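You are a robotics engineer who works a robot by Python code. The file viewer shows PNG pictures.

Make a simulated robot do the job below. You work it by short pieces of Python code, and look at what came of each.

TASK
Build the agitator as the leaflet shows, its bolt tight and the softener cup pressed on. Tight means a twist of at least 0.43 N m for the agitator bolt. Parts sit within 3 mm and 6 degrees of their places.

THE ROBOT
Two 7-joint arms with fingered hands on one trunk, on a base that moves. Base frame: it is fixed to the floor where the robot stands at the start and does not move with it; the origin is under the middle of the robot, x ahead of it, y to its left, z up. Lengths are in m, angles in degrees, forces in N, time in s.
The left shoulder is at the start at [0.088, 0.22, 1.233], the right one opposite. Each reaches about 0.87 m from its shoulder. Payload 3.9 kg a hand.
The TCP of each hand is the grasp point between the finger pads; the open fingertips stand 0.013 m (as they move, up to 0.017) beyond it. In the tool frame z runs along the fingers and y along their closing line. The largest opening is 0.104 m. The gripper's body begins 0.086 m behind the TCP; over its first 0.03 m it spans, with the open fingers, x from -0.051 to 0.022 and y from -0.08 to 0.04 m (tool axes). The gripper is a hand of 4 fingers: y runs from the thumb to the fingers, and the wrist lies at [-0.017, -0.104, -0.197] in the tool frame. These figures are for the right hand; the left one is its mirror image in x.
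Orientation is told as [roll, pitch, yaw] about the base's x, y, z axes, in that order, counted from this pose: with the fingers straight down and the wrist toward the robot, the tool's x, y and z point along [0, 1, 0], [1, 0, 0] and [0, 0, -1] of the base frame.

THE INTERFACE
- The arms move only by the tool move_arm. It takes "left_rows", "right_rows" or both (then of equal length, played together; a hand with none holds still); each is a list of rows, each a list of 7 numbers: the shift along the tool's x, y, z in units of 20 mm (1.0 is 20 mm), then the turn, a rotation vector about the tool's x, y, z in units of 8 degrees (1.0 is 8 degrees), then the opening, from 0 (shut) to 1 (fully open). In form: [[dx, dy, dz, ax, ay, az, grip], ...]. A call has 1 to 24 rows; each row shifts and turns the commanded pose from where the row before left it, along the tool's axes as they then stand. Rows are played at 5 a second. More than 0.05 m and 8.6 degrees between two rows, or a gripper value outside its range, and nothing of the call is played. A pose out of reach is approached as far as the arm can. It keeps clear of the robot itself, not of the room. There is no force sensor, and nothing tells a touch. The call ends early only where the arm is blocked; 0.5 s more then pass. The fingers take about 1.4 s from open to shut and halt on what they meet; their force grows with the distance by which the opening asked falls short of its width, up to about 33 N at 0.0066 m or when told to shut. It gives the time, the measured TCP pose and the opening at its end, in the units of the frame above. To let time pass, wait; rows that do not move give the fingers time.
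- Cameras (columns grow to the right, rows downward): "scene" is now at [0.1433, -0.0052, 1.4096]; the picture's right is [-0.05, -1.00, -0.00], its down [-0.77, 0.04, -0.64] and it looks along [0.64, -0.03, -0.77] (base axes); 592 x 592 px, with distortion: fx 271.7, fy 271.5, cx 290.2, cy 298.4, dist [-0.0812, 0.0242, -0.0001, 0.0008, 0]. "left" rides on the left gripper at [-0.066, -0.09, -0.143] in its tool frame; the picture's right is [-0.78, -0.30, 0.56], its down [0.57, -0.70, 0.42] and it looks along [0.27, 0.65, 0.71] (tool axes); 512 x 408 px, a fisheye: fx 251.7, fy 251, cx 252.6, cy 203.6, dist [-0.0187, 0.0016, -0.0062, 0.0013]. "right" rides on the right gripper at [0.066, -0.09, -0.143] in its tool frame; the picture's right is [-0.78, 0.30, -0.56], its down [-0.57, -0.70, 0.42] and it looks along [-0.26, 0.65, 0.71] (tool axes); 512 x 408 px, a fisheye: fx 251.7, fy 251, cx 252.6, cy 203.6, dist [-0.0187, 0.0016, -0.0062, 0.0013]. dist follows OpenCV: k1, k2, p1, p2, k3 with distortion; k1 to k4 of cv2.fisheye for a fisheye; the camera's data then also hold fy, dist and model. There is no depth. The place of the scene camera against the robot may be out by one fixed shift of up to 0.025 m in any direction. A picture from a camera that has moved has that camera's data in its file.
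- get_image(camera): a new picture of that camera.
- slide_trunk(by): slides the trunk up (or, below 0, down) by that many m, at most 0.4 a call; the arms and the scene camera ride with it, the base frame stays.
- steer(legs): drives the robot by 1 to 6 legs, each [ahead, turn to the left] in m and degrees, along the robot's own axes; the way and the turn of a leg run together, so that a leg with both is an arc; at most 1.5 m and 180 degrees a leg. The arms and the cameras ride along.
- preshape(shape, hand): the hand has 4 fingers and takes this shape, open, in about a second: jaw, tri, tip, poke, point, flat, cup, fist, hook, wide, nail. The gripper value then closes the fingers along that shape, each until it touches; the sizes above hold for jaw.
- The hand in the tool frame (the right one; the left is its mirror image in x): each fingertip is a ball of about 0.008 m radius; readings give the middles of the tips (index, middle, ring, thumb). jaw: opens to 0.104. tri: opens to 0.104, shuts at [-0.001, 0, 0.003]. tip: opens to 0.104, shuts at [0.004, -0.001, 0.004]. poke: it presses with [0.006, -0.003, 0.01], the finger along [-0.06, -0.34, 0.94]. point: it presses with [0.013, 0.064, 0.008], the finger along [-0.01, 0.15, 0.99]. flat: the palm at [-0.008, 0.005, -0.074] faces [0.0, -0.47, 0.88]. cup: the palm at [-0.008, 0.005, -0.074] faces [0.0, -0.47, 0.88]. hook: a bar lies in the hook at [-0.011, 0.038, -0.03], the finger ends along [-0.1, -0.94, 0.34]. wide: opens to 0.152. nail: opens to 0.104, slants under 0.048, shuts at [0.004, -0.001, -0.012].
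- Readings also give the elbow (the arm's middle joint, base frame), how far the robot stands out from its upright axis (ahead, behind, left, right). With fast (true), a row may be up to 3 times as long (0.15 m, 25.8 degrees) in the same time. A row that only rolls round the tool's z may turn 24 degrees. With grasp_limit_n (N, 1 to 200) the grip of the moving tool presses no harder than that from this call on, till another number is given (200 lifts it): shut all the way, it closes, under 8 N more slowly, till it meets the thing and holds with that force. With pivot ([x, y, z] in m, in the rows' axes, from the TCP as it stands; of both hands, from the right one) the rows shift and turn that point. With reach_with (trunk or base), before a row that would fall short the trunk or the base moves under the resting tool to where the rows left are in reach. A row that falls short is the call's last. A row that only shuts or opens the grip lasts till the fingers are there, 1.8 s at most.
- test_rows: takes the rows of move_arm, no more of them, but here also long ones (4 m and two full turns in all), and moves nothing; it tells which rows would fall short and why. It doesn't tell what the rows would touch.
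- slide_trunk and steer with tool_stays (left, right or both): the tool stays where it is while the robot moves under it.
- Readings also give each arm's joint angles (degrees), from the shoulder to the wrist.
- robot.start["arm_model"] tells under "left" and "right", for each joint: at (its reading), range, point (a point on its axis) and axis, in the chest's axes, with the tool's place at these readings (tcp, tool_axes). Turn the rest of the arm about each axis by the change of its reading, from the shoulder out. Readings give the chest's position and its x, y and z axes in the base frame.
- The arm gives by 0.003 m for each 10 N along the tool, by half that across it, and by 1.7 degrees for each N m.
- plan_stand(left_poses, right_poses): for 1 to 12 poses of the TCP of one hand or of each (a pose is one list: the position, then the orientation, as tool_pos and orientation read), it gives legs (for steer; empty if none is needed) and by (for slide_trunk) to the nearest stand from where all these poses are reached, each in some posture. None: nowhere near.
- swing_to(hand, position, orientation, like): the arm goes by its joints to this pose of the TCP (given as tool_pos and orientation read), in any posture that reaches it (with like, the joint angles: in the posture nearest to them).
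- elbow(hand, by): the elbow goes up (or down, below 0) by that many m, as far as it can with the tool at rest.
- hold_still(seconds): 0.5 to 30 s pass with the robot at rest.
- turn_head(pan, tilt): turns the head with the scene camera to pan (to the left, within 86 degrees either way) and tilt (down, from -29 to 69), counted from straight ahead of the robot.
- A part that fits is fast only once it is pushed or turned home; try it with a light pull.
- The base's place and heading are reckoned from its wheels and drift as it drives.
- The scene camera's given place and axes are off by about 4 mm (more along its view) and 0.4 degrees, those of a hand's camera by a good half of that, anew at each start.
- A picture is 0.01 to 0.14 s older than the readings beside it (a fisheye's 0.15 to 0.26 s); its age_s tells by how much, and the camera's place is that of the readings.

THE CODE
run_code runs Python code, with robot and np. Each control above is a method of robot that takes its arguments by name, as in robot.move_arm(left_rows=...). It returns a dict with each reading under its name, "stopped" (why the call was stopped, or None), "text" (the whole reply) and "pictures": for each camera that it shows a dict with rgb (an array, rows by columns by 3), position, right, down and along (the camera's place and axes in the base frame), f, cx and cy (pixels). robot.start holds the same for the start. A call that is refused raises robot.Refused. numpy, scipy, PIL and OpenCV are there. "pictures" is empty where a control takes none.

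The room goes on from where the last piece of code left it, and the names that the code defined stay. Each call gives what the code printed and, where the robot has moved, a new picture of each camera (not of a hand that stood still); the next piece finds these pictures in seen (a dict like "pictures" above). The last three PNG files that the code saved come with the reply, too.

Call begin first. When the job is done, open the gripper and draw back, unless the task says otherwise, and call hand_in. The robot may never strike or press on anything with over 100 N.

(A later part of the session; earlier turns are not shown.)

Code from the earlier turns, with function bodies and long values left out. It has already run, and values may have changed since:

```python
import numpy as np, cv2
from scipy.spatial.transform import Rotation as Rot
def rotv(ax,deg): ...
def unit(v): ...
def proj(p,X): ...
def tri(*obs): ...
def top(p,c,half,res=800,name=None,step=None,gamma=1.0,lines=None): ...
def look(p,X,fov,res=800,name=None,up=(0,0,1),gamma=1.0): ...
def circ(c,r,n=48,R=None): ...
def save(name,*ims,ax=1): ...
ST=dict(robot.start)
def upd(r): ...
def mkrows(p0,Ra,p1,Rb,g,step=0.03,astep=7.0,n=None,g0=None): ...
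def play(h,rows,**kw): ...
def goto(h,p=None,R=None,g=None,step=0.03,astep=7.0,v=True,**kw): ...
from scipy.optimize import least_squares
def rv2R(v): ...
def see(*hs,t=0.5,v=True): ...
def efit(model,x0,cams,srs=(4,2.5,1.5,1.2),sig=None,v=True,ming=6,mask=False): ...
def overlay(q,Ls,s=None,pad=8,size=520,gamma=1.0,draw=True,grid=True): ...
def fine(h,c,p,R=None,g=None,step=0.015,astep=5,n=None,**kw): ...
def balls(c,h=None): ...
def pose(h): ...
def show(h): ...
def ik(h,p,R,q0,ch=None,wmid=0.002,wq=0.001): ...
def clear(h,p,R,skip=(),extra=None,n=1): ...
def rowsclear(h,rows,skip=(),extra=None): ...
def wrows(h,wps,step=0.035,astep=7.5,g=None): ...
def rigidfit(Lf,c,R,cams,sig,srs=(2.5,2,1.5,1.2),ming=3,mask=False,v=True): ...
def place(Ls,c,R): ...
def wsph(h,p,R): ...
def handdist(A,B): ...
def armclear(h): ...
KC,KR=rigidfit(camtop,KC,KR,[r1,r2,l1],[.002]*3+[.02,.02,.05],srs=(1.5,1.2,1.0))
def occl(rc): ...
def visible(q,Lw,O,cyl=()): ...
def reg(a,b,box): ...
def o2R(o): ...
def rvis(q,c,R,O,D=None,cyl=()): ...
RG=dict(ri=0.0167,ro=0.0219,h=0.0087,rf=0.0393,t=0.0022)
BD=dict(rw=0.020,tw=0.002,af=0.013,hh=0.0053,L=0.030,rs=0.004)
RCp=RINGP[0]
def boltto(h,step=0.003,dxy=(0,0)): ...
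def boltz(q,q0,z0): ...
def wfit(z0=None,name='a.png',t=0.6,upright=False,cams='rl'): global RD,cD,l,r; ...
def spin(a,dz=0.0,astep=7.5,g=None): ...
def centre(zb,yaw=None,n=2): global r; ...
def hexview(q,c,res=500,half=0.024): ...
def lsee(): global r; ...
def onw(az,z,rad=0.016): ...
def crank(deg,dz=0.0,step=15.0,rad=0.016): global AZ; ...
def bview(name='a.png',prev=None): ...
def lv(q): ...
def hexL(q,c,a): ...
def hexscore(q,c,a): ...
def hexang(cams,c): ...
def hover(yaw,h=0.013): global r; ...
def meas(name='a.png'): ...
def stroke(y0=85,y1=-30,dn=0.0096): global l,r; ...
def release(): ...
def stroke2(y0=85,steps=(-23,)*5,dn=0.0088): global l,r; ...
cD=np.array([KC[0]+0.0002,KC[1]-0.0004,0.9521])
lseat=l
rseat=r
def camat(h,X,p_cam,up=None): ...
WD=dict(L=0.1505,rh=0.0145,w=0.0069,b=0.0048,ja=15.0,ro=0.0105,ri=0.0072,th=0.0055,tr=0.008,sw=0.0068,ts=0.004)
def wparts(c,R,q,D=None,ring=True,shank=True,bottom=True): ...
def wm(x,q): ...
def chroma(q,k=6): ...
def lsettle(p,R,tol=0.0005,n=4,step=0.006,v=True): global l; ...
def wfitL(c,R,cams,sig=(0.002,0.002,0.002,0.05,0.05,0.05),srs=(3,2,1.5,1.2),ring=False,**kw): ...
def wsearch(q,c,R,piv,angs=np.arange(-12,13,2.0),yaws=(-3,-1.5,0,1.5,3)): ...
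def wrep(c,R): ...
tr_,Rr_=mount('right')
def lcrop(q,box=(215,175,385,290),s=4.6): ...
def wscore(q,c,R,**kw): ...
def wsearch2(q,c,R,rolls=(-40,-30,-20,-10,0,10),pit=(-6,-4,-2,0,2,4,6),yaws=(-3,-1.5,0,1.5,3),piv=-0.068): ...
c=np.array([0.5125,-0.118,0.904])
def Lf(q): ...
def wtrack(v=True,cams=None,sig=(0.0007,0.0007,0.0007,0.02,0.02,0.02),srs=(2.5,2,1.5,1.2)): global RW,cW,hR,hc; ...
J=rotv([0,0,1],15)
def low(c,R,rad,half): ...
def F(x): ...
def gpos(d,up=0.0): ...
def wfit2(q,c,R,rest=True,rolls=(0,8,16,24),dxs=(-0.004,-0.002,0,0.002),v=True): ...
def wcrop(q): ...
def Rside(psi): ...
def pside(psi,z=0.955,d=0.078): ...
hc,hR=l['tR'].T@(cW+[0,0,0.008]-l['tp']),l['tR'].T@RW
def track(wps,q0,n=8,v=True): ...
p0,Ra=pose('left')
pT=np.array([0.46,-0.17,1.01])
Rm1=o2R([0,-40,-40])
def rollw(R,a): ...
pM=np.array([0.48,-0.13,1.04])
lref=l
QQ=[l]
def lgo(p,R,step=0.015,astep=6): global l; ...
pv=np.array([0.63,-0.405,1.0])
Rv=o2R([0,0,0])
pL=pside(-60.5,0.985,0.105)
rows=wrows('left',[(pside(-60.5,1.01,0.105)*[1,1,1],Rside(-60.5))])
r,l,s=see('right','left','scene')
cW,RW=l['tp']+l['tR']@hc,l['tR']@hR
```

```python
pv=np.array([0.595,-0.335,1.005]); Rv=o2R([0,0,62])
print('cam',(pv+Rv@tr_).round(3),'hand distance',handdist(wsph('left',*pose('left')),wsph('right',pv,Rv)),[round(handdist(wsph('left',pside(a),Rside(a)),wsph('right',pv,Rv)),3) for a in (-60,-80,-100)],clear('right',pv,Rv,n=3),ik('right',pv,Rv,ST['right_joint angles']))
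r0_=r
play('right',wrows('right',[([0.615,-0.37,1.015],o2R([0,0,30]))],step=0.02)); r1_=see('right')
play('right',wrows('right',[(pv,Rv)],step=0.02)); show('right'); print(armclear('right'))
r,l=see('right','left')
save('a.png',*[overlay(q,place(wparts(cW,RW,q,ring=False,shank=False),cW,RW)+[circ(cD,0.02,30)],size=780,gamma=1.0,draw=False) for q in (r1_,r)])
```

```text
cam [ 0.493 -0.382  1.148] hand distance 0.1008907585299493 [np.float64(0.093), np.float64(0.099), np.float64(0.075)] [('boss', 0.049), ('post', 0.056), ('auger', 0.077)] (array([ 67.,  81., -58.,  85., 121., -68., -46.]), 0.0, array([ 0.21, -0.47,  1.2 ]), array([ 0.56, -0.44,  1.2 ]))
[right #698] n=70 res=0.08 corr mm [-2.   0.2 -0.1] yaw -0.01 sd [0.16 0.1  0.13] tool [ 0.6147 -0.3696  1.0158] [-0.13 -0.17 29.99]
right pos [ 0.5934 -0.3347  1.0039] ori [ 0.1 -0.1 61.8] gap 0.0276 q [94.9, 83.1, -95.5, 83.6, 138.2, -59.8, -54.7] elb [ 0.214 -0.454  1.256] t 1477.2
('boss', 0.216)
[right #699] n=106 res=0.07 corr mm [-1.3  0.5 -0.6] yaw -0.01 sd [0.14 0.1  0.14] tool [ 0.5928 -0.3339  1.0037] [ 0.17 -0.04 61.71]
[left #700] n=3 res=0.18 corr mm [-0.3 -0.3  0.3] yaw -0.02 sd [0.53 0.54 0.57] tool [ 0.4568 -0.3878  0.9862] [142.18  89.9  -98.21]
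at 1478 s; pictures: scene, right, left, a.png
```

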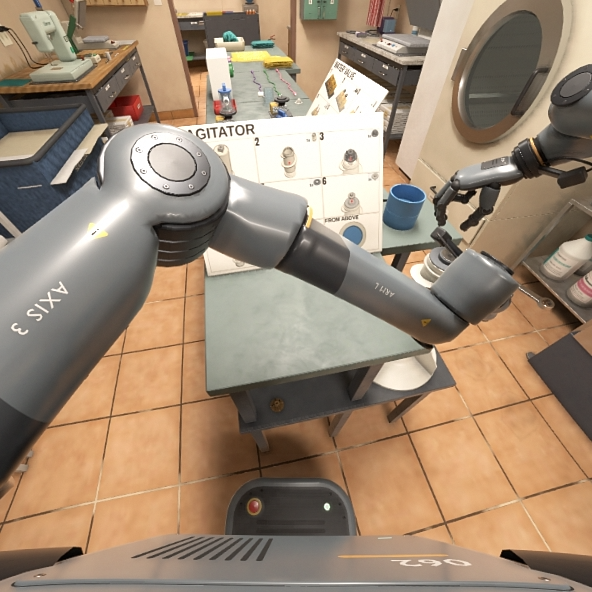

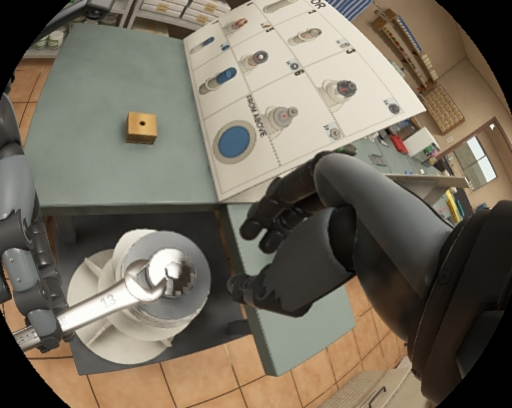

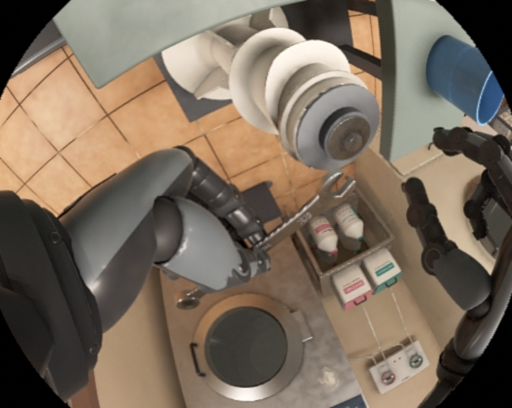

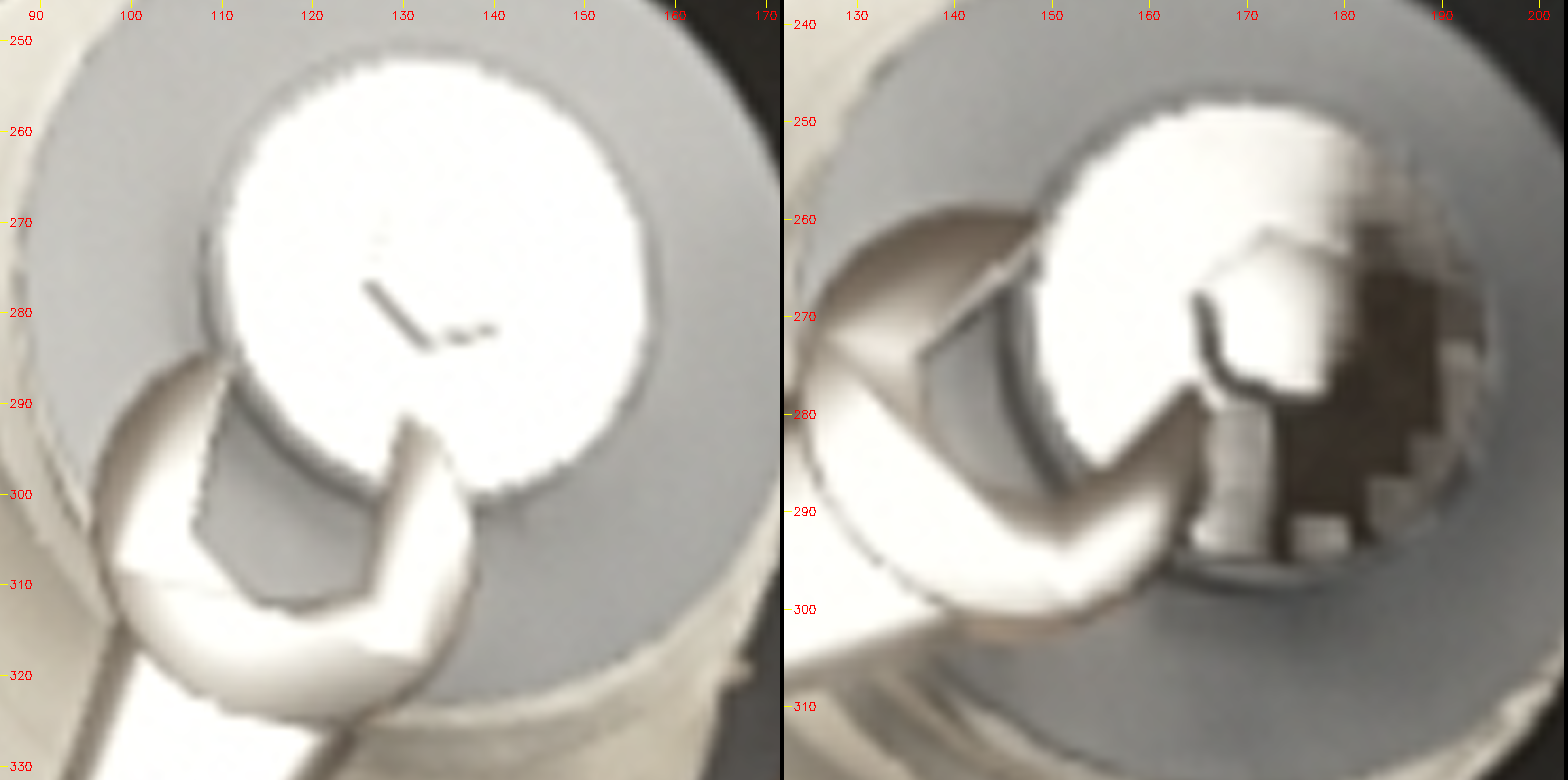

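```python
def localR(q,sig=0.0008,wr=True):
    """shift the camera so that the grey ring and the washer fit"""
    O=occl(r); 
    if wr: O=(np.r_[O[0],[cW+RW@[-u,0,0] for u in np.arange(0,0.1,0.006)]],np.r_[O[1],[0.017]*3+[0.011]*14])
    cy=[(cD,BD['rw']+0.001,cD[2]-0.003,cD[2]+0.001)]; L0=[]
    for Ls in rvis(q,RCp,np.eye(3),O,cyl=cy)[:4]: L0+=Ls
    x=efit(lambda x,qq:[L+x for L in L0],[0,0,0],[q],srs=(2.5,2,1.5,1.2),sig=(sig,)*3,v=False,ming=4)
    q=dict(q); q['position']=q['position']-x; q['tp']=q['tp']-x; q['loc']=x; q['L0']=L0; return q
RS=[localR(q) for q in (r0_,r1_,r)]; lq=localR(l); print([ (q['loc']*1000).round(2) for q in RS+[lq]])
def tipsfit(q,pts): return pts
# start from picked jaw tips in the two oblique top views
A_=tri((RS[1],111.0,285.0),(RS[2],149.0,260.7)); B_=tri((RS[1],130.3,291.2),(RS[2],164.2,276.6)); print(A_,B_)
A_=np.array(A_[0] if isinstance(A_,tuple) else A_); B_=np.array(B_[0] if isinstance(B_,tuple) else B_)
c=cW+((A_+B_)/2-(cW+RW@J@[0.0128,0,0.00275]))*[1,1,0]; print(c)
def Lf(q): return wparts(c,RW,q,ring=False,shank=False,bottom=(q['cam']=='left'))[:4]+wparts(c,RW,q,ring=False,shank=False,bottom=(q['cam']=='left'))[5:]
cW,RW=rigidfit(Lf,c,RW,RS+[lq],(0.002,0.002,0.002,0.03,0.03,0.03),srs=(3,2.5,2,1.5,1.2)); wrep(cW,RW)
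save('a.png',np.vstack([np.hstack([np.array(overlay(q,place(wparts(cW,RW,q,ring=False,shank=False),cW,RW),size=600,gamma=1.0,pad=14))[:600,:600] for q in pr]) for pr in (RS[:2],[RS[2],lq])]))
save('b.png',overlay(lq,lq['L0']+hexL(lq,cD,44.5),size=780,gamma=0.7),overlay(RS[2],RS[2]['L0']+hexL(RS[2],cD,44.5),size=780))
```

```text
[array([0.17, 1.17, 0.07]), array([0.17, 1.12, 0.71]), array([0.01, 1.28, 0.86]), array([1.29, 0.77, 0.99])]
Traceback (most recent call last):
  File "code254", line 12, in <module>
    A_=tri((RS[1],111.0,285.0),(RS[2],149.0,260.7)); B_=tri((RS[1],130.3,291.2),(RS[2],164.2,276.6)); print(A_,B_)
ValueError: too many values to unpack (expected 2)
at 1478 s; pictures: none, as the robot has not moved
```

```python
def tri2(*obs):
    def F_(X): return np.concatenate([np.array(proj(q,X[None]))[0,:2]-[u,v] for q,u,v in obs])
    o=least_squares(F_,cW.copy(),x_scale=0.001); return o.x,np.abs(o.fun).max().round(2)
RS=[r0_,r1_,r]
def woccl(): 
    O=occl(r); return (np.r_[O[0],[cW+RW@[-u,0,0] for u in np.arange(0,0.1,0.006)]],np.r_[O[1],[0.017]*3+[0.011]*14])
A_,ea=tri2((RS[1],111.0,285.0),(RS[2],149.0,260.7)); B_,eb=tri2((RS[1],130.3,291.2),(RS[2],164.2,276.6)); print(A_,B_,ea,eb)
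c=cW+((A_+B_)/2-(cW+RW@J@[0.0128,0,0.00275]))*[1,1,0]; print(c); cW=c
O=woccl(); L0={id(q):visible(q,[circ(cD,0.02,48)],O) for q in RS}
x=efit(lambda x,q:[cD+(L-cD)*(1+x[3])+x[:3] for L in L0[id(q)]],[0,0,0,0],RS,srs=(2,1.5,1.2),sig=(0.001,0.001,0.0005,0.03),ming=4); print('washer',(cD+x[:3]).round(4),'r',0.02*(1+x[3]))
def Lf(q):
    Ls=wparts(c,RW,q,ring=False,shank=False,bottom=(q['cam']=='left')); return Ls[:4]+Ls[5:]
cW,RW=rigidfit(Lf,c,RW,RS+[l],(0.002,0.002,0.002,0.03,0.03,0.03),srs=(3,2.5,2,1.5,1.2)); wrep(cW,RW)
save('a.png',np.vstack([np.hstack([np.array(overlay(q,place(wparts(cW,RW,q,ring=False,shank=False),cW,RW),size=600,gamma=1.0,pad=14))[:600,:600] for q in pr]) for pr in (RS[:2],[RS[2],l])]))
save('b.png',*[overlay(q,[circ(cD,0.02,48),circ(RCp,RG['ro'],40)]+hexL(q,cD,44.5),size=780,gamma=g) for q,g in ((l,0.7),(r,1.0))])
```

```text
[ 0.5234 -0.3371  0.9835] [ 0.534  -0.3469  0.9829] 0.5 0.02
[ 0.5197 -0.3512  0.9852]
fit [-0.0004  0.0007  0.0003 -0.0021] sd*1000 [0.08 0.06 0.34 2.94] n 106 / 109 med 0.17
washer [ 0.5487 -0.3359  0.9524] r 0.019958018019989327
fit [ 0.5202 -0.3509  0.982   0.0108  0.014  -0.001 ] sd*1000 [ 0.08  0.08  0.14 12.96 15.71 10.83] n 161 / 202 med 0.36
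head [ 0.5202 -0.3509  0.982 ] azimuth 29.74 open end up by -1.18 deg roll -3.49 ring z 0.9850
at 1478 s; pictures: a.png, b.png
```

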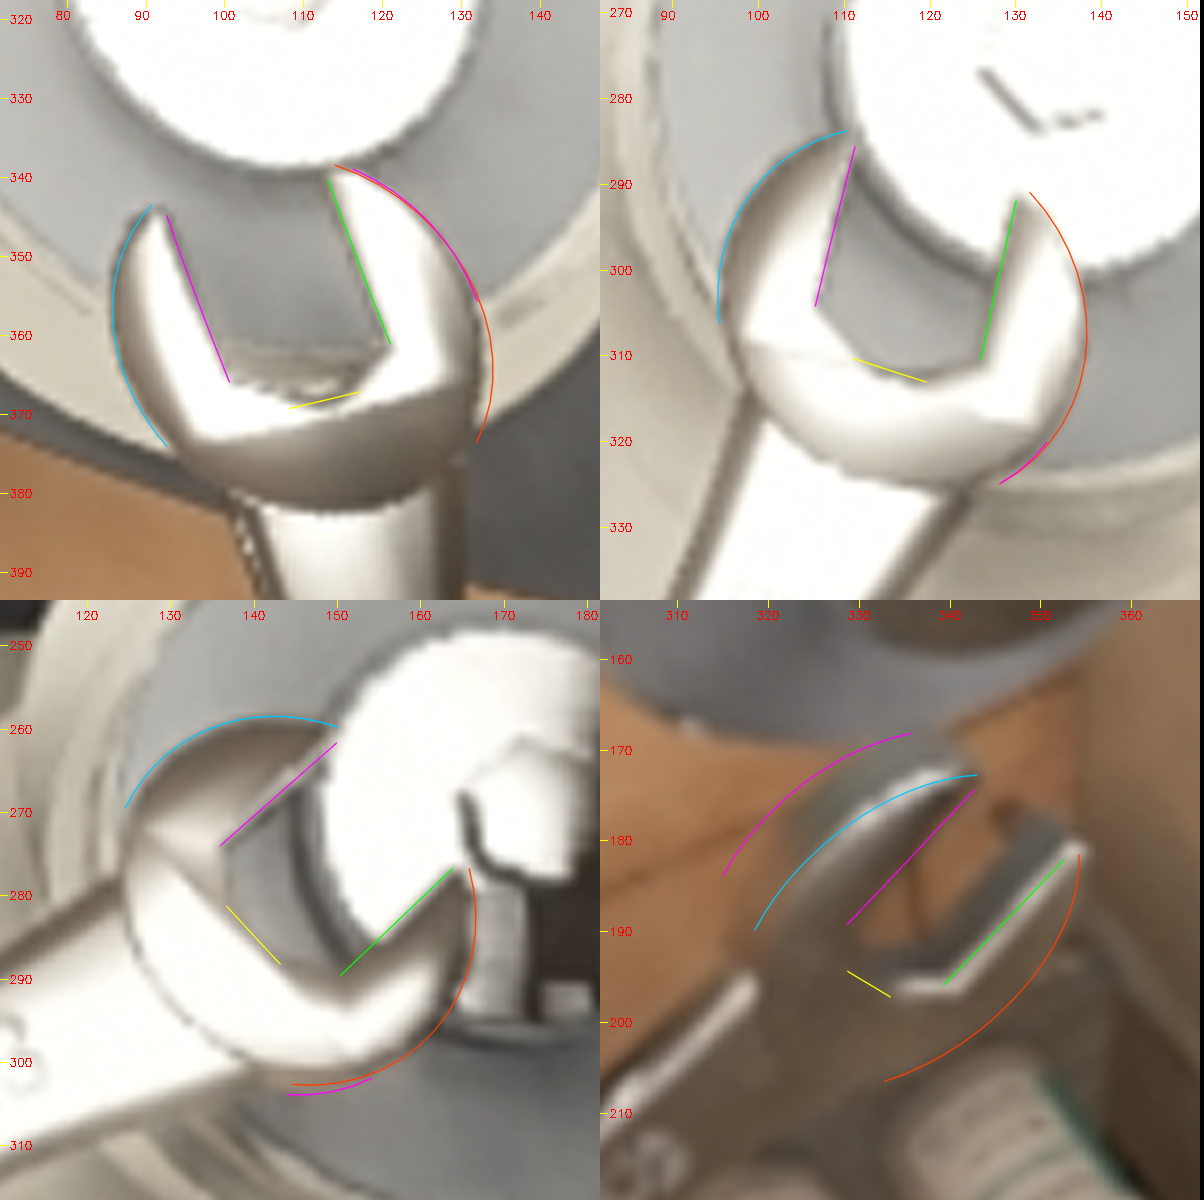

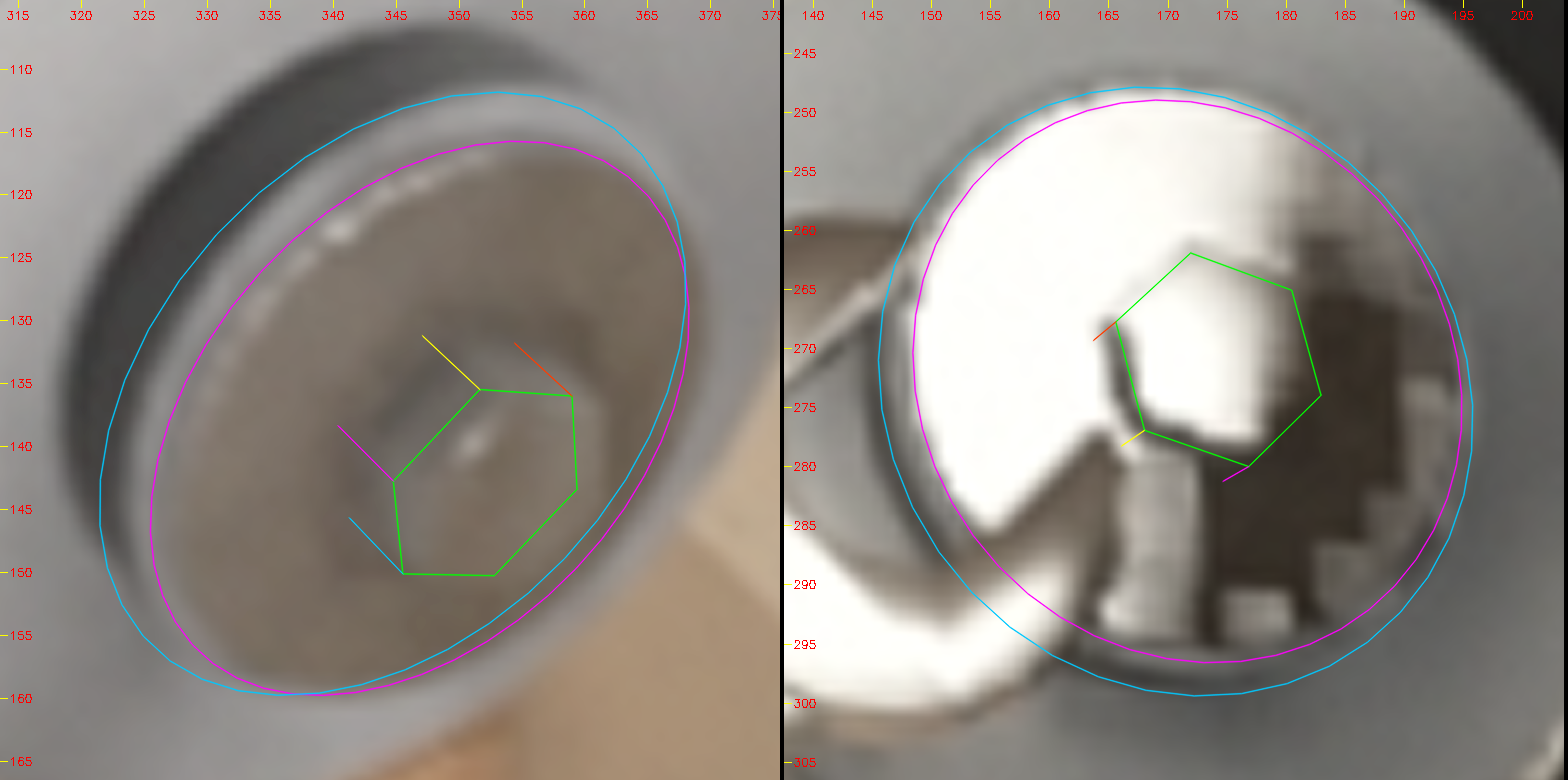

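```python
cD=np.array([0.5487,-0.3359,0.9524]); s=see('scene',t=0,v=False)
def ringL(full=True):
    t=np.radians(np.linspace(0,360,28)); A=np.c_[-WD['L']+WD['ri']*np.cos(t),WD['ri']*np.sin(t),np.full(28,WD['tr']/2)]
    t=np.radians(np.linspace(60,300,24)); return [A,np.c_[-WD['L']+WD['ro']*np.cos(t),WD['ro']*np.sin(t),np.full(24,WD['tr']/2)]]
c,R=cW.copy(),RW.copy(); O=woccl()
Lw={id(q):visible(q,[circ(cD,0.02,48)],O) for q in RS+[l]}
def jm(x,q):
    D=dict(WD); D['rh']+=x[9]; D['w']+=x[10]
    if q['cam']=='scene': Ls=ringL()
    else:
        Ls=wparts(c,R,q,D,ring=False,shank=False,bottom=(q['cam']=='left')); Ls=Ls[:4]+Ls[5:]
        if q['cam']=='left': Ls+=ringL()
    Ls=place(Ls,c+x[:3],rv2R(x[3:6])@R)+Lw.get(id(q),[])
    return [L-x[6:9] for L in Ls] if q['cam']=='left' else Ls
x=efit(jm,np.zeros(11),RS+[l,s],srs=(3,2,1.5,1.2,1.0),sig=[.001]*3+[.03]*3+[.001]*3+[.0005,.0002],ming=3)
cW,RW=c+x[:3],rv2R(x[3:6])@R; wrep(cW,RW); LSH=x[6:9].copy(); WD['rh']+=x[9]; WD['w']+=x[10]; print(WD)
def shiftq(q,d): q=dict(q); q['position']=q['position']+d; q['tp']=q['tp']+d; return q
lq=shiftq(l,LSH); hc,hR=lq['tR'].T@(cW-lq['tp']),lq['tR'].T@RW; print(hc,hR.round(3))
print('hex',hexang([lq],cD),hexang(RS,cD),hexang([lseat,rseat],np.array([KC[0]+0.0002,KC[1]-0.0004,0.9521])))
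x0=np.r_[x[:6],0,0,0,0,0]
save('a.png',overlay(lq,place(wparts(cW,RW,lq,shank=False),cW,RW)+[circ(cD,0.02,48)],size=1000,gamma=0.7),overlay(s,place(ringL(),cW,RW),size=500))
save('b.png',*[top(q,cD+[0,0,0.006],0.014,res=520,gamma=2.0 if q is not lq else 0.8,lines=None) for q in (RS[1],RS[2],lq)])
```

```text
fit [ 0.0002  0.0004 -0.0015  0.0179  0.0094 -0.0026 -0.0008  0.0002 -0.0008 -0.0001  0.0002] sd*1000 [0.08 0.08 0.16 9.31 5.55 4.94 0.37 0.36 0.39 0.06 0.06] n 358 / 459 med 0.24
head [ 0.5203 -0.3506  0.9805] azimuth 29.61 open end up by -1.14 deg roll -2.33 ring z 0.9834
{'L': 0.1491, 'rh': np.float64(0.014798292342178264), 'w': np.float64(0.006984215863526868), 'b': 0.0047, 'ja': 15.0, 'ro': np.float64(0.010352704476786209), 'ri': np.float64(0.007040743163662047), 'th': 0.0055, 'tr': np.float64(0.008217688553294978), 'sw': np.float64(0.006276441653564133), 'ts': 0.004}
[-0.0742  0.0049 -0.0004] [[-1.     0.001 -0.019]
 [ 0.019  0.039 -0.999]
 [-0.    -0.999 -0.039]]
hex (46.2, 42, 0.025) (44.7, 42, 0.096) (49.9, 50, 0.113)
at 1478 s; pictures: a.png, b.png
```

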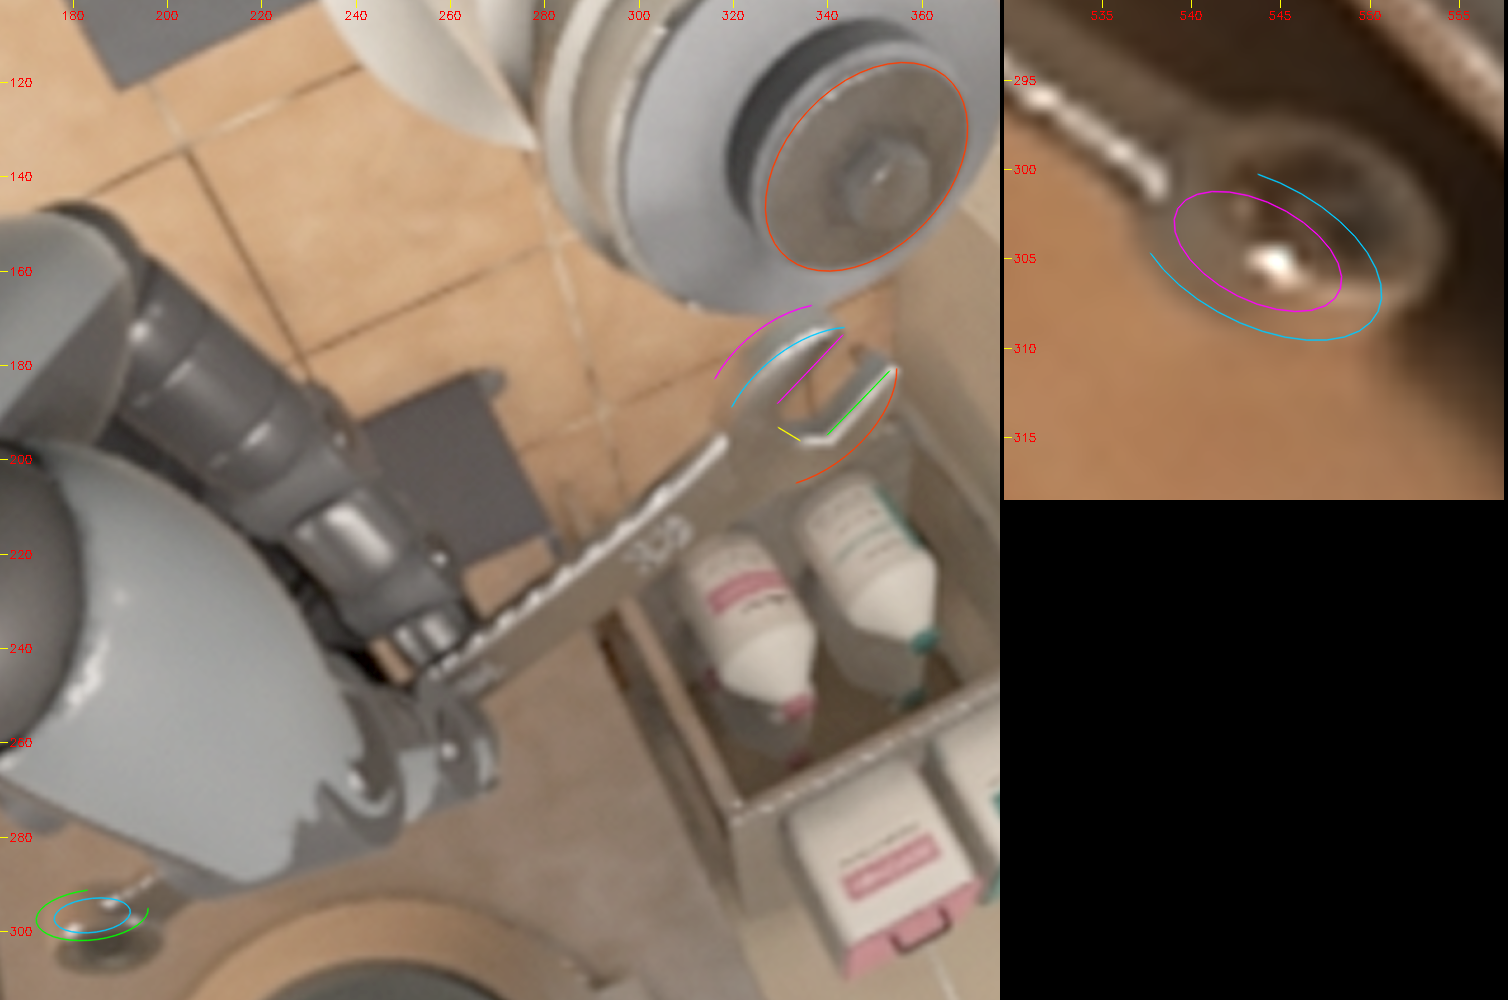

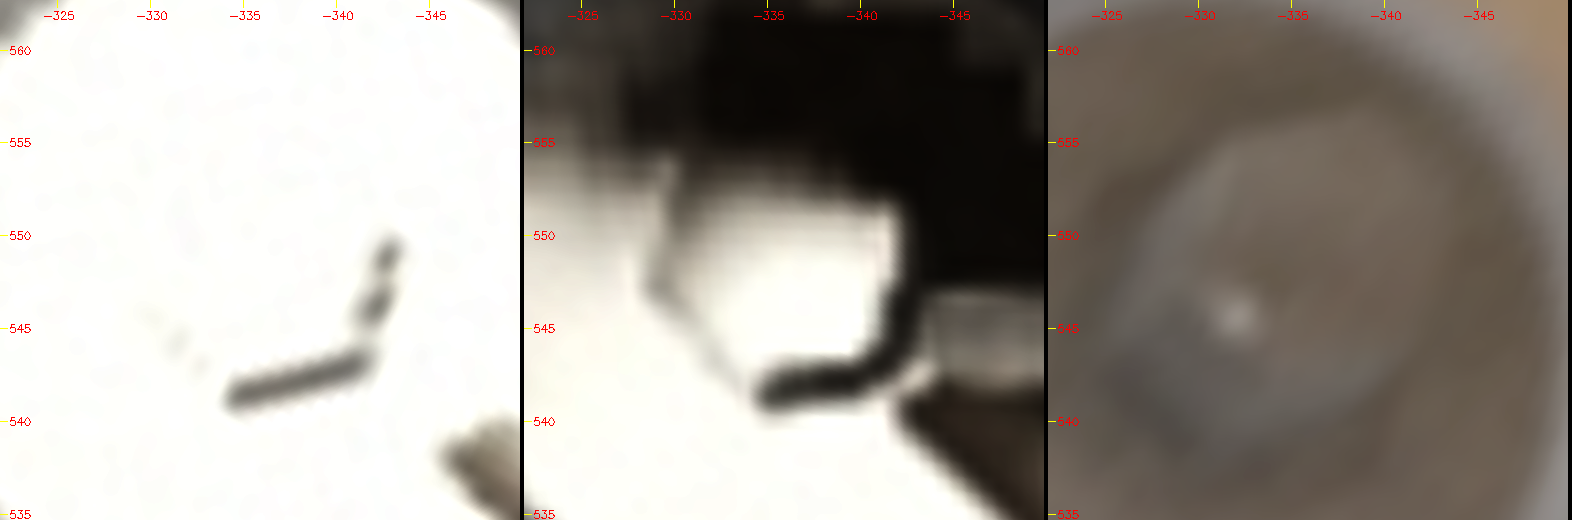

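```python
Xr,e=tri2((lq,187.3,302.8),(s,547.3,302.8)); print(Xr,e,np.linalg.norm(Xr-cW-0.0041*RW[:,2]))
xw=unit(cW+0.0041*RW[:,2]-Xr); yw=unit(RW[:,1]-xw*(xw@RW[:,1])); R=np.c_[xw,yw,np.cross(xw,yw)]; c=cW.copy(); wrep(c,R); l_=l
x=efit(jm,np.r_[0,0,0,0,0,0,LSH,0,0],RS+[l,s],srs=(1.5,1.2,1.0),sig=[.001]*3+[.02]*3+[.001]*3+[.0002,.0001],ming=3)
cW,RW=c+x[:3],rv2R(x[3:6])@R; wrep(cW,RW); LSH=x[6:9].copy()
lq=shiftq(l,LSH); hc,hR=lq['tR'].T@(cW-lq['tp']),lq['tR'].T@RW; print(hc,hR.round(3))
print('balls',[(RW.T@(b-cW)*1000).round(1).tolist() for b in np.array(balls(lq))[[0,1,3]]])
save('a.png',overlay(lq,place(wparts(cW,RW,lq),cW,RW)+[circ(cD,0.02,48)],size=780,gamma=0.7),overlay(r,place(wparts(cW,RW,r,ring=False),cW,RW)+[circ(cD,0.02,48)],size=780))
```

```text
[ 0.3915 -0.4276  0.9922] 0.28 0.15042051022416641
head [ 0.5203 -0.3506  0.9805] azimuth 30.93 open end up by -2.91 deg roll -2.26 ring z 0.9880
fit [ 0.0002  0.0001 -0.0002 -0.0083  0.0021  0.005  -0.0009  0.0002 -0.0007  0.0001  0.0001] sd*1000 [0.08 0.07 0.14 6.85 4.47 4.67 0.35 0.36 0.37 0.05 0.05] n 353 / 459 med 0.21
head [ 0.5206 -0.3505  0.9803] azimuth 31.20 open end up by -3.25 deg roll -2.61 ring z 0.9887
[-0.0745  0.0051 -0.0003] [[-0.998  0.03  -0.054]
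 [ 0.056  0.044 -0.997]
 [-0.028 -0.999 -0.046]]
balls [[-67.6, -1.4, -7.0], [-84.9, -1.0, -6.3], [-74.8, -0.1, 7.8]]
at 1478 s; pictures: a.png
```

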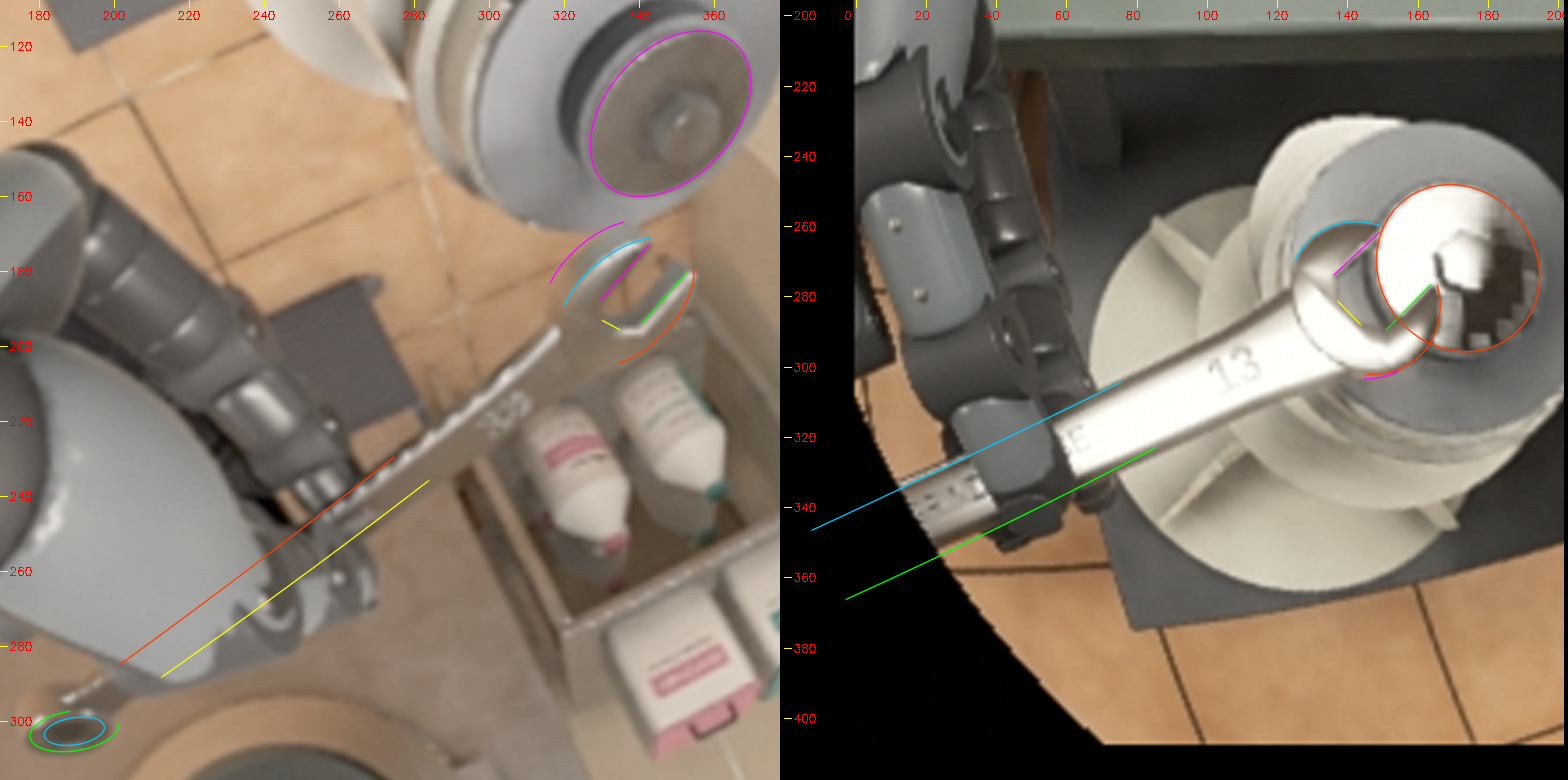

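```python
RC2=RCp+localR(lq)['loc']; print(RC2)
def wsee(t=0.6,v=True,slip=False):
    """left tool pose from the ring in its own camera and the wrench in the right camera"""
    global r,l,cW,RW,hc,hR
    r,l0_=see('right','left',t=t,v=False); l0_=shiftq(l0_,LSH)
    c,R=l0_['tp']+l0_['tR']@hc,l0_['tR']@hR; cW,RW=c,R; O=woccl(); cy=[(cD,BD['rw']+0.001,cD[2]-0.003,cD[2]+0.001)]; Lr=[]
    for Ls in rvis(l0_,RC2,np.eye(3),O,cyl=cy)[:4]: Lr+=Ls
    Lh=wparts(c,R,r,ring=False,shank=False,bottom=False)[:4]
    def m(x,q):
        if q['cam']=='left': return [L-x[:3] for L in Lr]
        return place(Lh,c+x[:3],rotv([0,0,1],np.degrees(x[3]))@R)
    x=efit(m,np.zeros(4),[r,l0_],srs=(2.5,2,1.5,1.2),sig=[.0008]*3+[.003],ming=3,v=False)
    l=shiftq(l0_,x[:3]); cW=c+x[:3]; Jw=RW@rotv([0,0,1],14.3); b=Jw.T@(cD-cW)
    if v: print('corr',(x[:3]*1000).round(2),'hex centre in jaw frame mm: along %.2f across %.2f'%(b[0]*1000,b[1]*1000),'underside over washer %.2f'%((cW[2]-0.00275-cD[2])*1000),'jaw az %.2f'%np.degrees(np.arctan2(Jw[1,0],Jw[0,0])),'pitch %.1f roll %.1f'%(np.degrees(np.arcsin(RW[2,0])),np.degrees(np.arcsin(RW[2,1]))))
    return b
def wtarget(az,along,h,across=0.0):
    Rw=rotv([0,0,1],az-14.3)@rotv([0,1,0],0.5); c=cD-rotv([0,0,1],az)@np.array([along,across,0])+[0,0,0.00275+h]
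    R=Rw@hR.T; return c-R@hc,R
def wto(az,along,h,across=0.0,step=0.004,n=1,tol=0.0004):
    p,R=wtarget(az,along,h,across)
    for i in range(n):
        fine('left',l,p,R,step=step,astep=2); b=wsee()
        if np.linalg.norm(l['tp']-p)<tol: break
    return b
def wview(name='a.png',draw=True):
    save(name,overlay(r,place(wparts(cW,RW,r,ring=False,shank=False,bottom=False)[:4],cW,RW)+[hexL(r,cD,HA)[0]],size=780,draw=draw,pad=10),look(l,(cD+cW)/2+[0,0,0.002],20,res=780,gamma=0.6))
HA=44.5
wsee()
p,R=wtarget(44.5,0.02,0.001); print(p,clear('left',p,R,n=4))
wto(44.5,0.022,0.012,step=0.006); wto(44.5,0.021,0.003,n=2); show('left'); print(armclear('left')); wview()
```

```text
[ 0.5494 -0.3357  0.9496]
corr [ 0.21 -0.29 -0.2 ] hex centre in jaw frame mm: along 31.88 across -8.86 underside over washer 24.95 jaw az 45.56 pitch -3.3 roll -2.6
[ 0.469  -0.386   0.9578] [('auger', 0.02), ('post', 0.031), ('table', 0.052), ('boss', 0.06)]
corr [-0.81 -0.26  0.4 ] hex centre in jaw frame mm: along 23.09 across -0.29 underside over washer 11.70 jaw az 44.18 pitch -0.7 roll 0.0
corr [-0.71 -0.45 -0.13] hex centre in jaw frame mm: along 21.69 across -1.46 underside over washer 2.44 jaw az 44.42 pitch -0.4 roll 0.2
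corr [-0.76 -0.76 -0.26] hex centre in jaw frame mm: along 20.79 across 1.15 underside over washer 3.09 jaw az 44.46 pitch -0.4 roll 0.2
left pos [ 0.4712 -0.3868  0.9604] ori [-45.   86.   73.6] gap 0.0 q [106.2, 1.1, -105.5, 81.8, 39.9, -27.5, -94.8] elb [0.327 0.091 1.21 ] t 1482.6
('table', 0.141)
at 1483 s; pictures: scene, left, a.png
```

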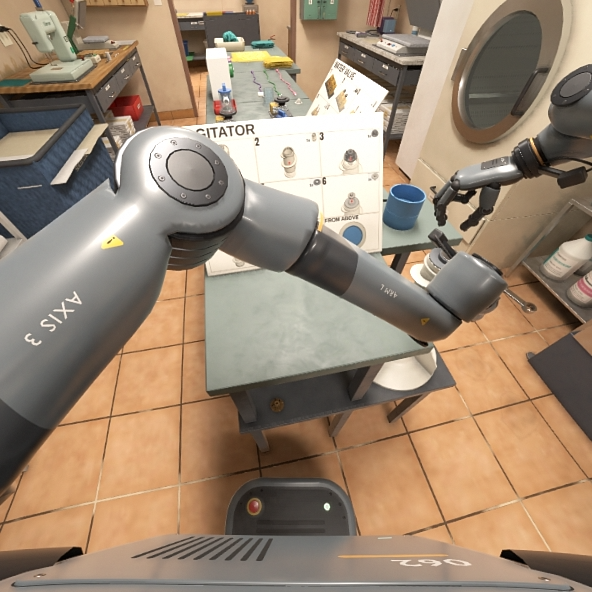

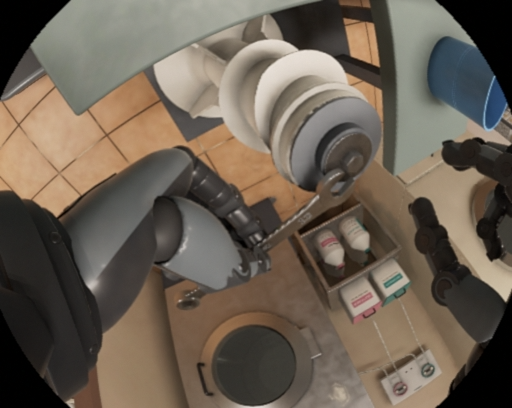

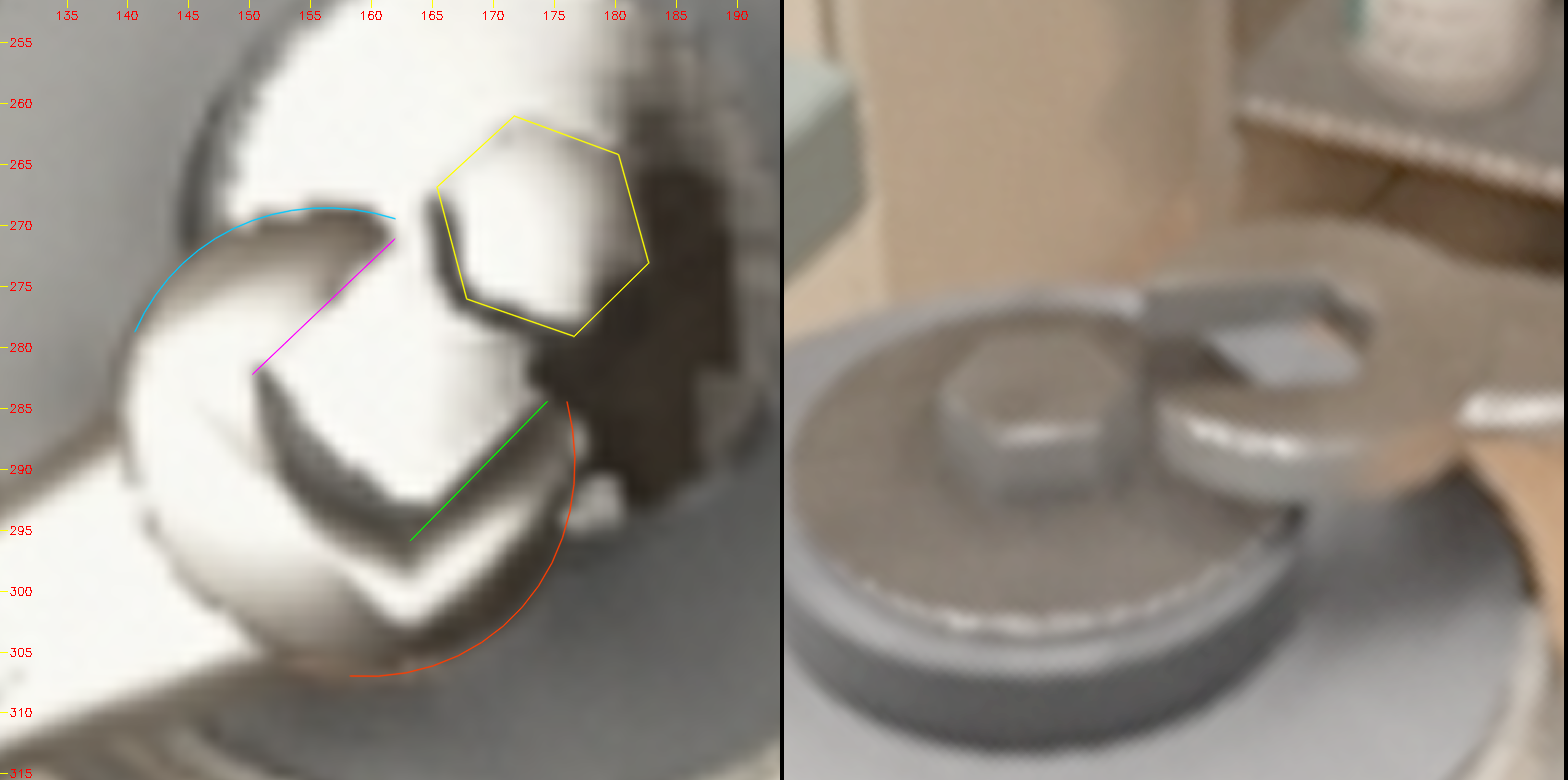

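```python
b=wto(44.5,0.019,0.0006,step=0.002)
for i in range(5):
    if abs(b[1])<0.0003 and abs(cW[2]-0.00275-cD[2]-0.0005)<0.0006: break
    p,R=wtarget(44.5,0.0185,0.0004); fine('left',l,l['tp']+0.7*(p-l['tp']),R,step=0.002,astep=2); b=wsee()
wview()
```

```text
corr [-0.15  0.15 -1.19] hex centre in jaw frame mm: along 18.79 across -0.51 underside over washer 1.07 jaw az 44.91 pitch -0.5 roll -0.2
corr [-0.6  -0.19 -0.88] hex centre in jaw frame mm: along 19.06 across 0.62 underside over washer 1.59 jaw az 44.44 pitch -0.6 roll -0.2
corr [-0.96  0.28  0.33] hex centre in jaw frame mm: along 18.73 across -0.77 underside over washer 0.21 jaw az 44.38 pitch -0.3 roll 0.3
corr [-0.97 -0.03  0.66] hex centre in jaw frame mm: along 18.83 across 0.06 underside over washer 0.19 jaw az 44.36 pitch -0.6 roll -0.2
at 1487 s; pictures: scene, a.png
```

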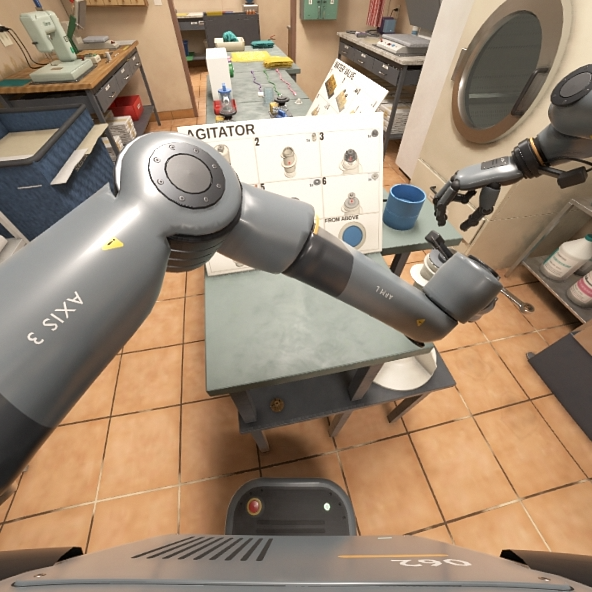

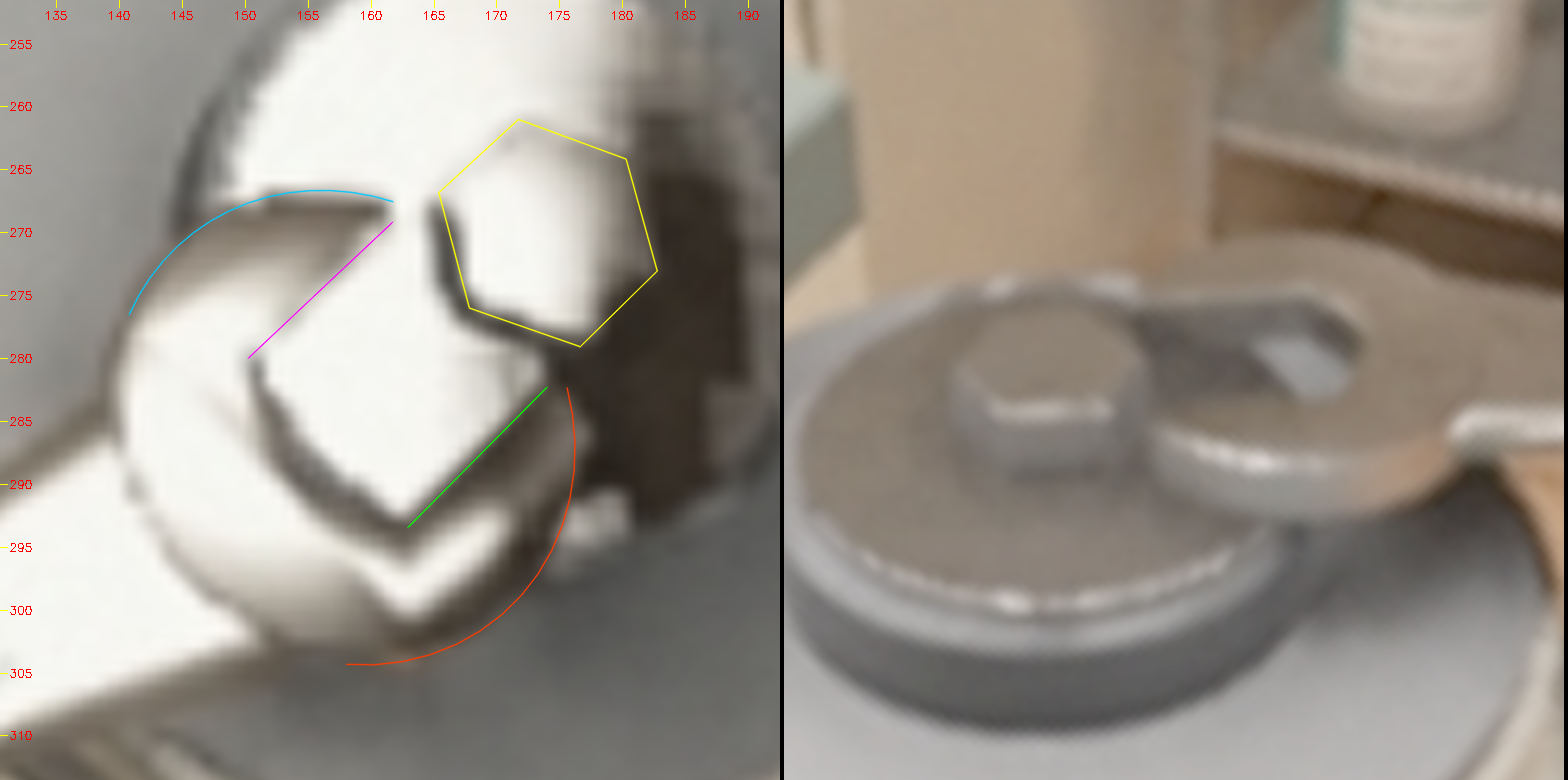

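```python
CM=[l['tp'].copy(),l['tR'].copy()]   # commanded pose, taken as unloaded here
def cmove(p,R=None,step=0.0015,astep=1.0,t=0.6,v=True):
    R=CM[1] if R is None else R
    o=play('left',mkrows(CM[0],CM[1],np.array(p),R,0.0,step,astep)); CM[0],CM[1]=np.array(p),R; b=wsee(t=t,v=v)
    d=CM[1].T@(l['tp']-CM[0])*1000; a=np.degrees(Rot.from_matrix(CM[1].T@l['tR']).as_rotvec())
    if v: print('   lag in tool axes mm',d.round(2),'deg',a.round(2))
    return b,d,a
ja=np.array([np.cos(np.radians(44.5)),np.sin(np.radians(44.5)),0]); jn=np.array([-ja[1],ja[0],0])
cmove(CM[0]+0.005*ja); wview()
```

```text
corr [-0.69  0.48  0.73] hex centre in jaw frame mm: along 13.48 across 0.26 underside over washer 0.64 jaw az 44.45 pitch -0.6 roll -0.2
   lag in tool axes mm [-0.41 -0.4   0.23] deg [ 0.01 -0.09  0.03]
at 1489 s; pictures: scene, left, a.png
```

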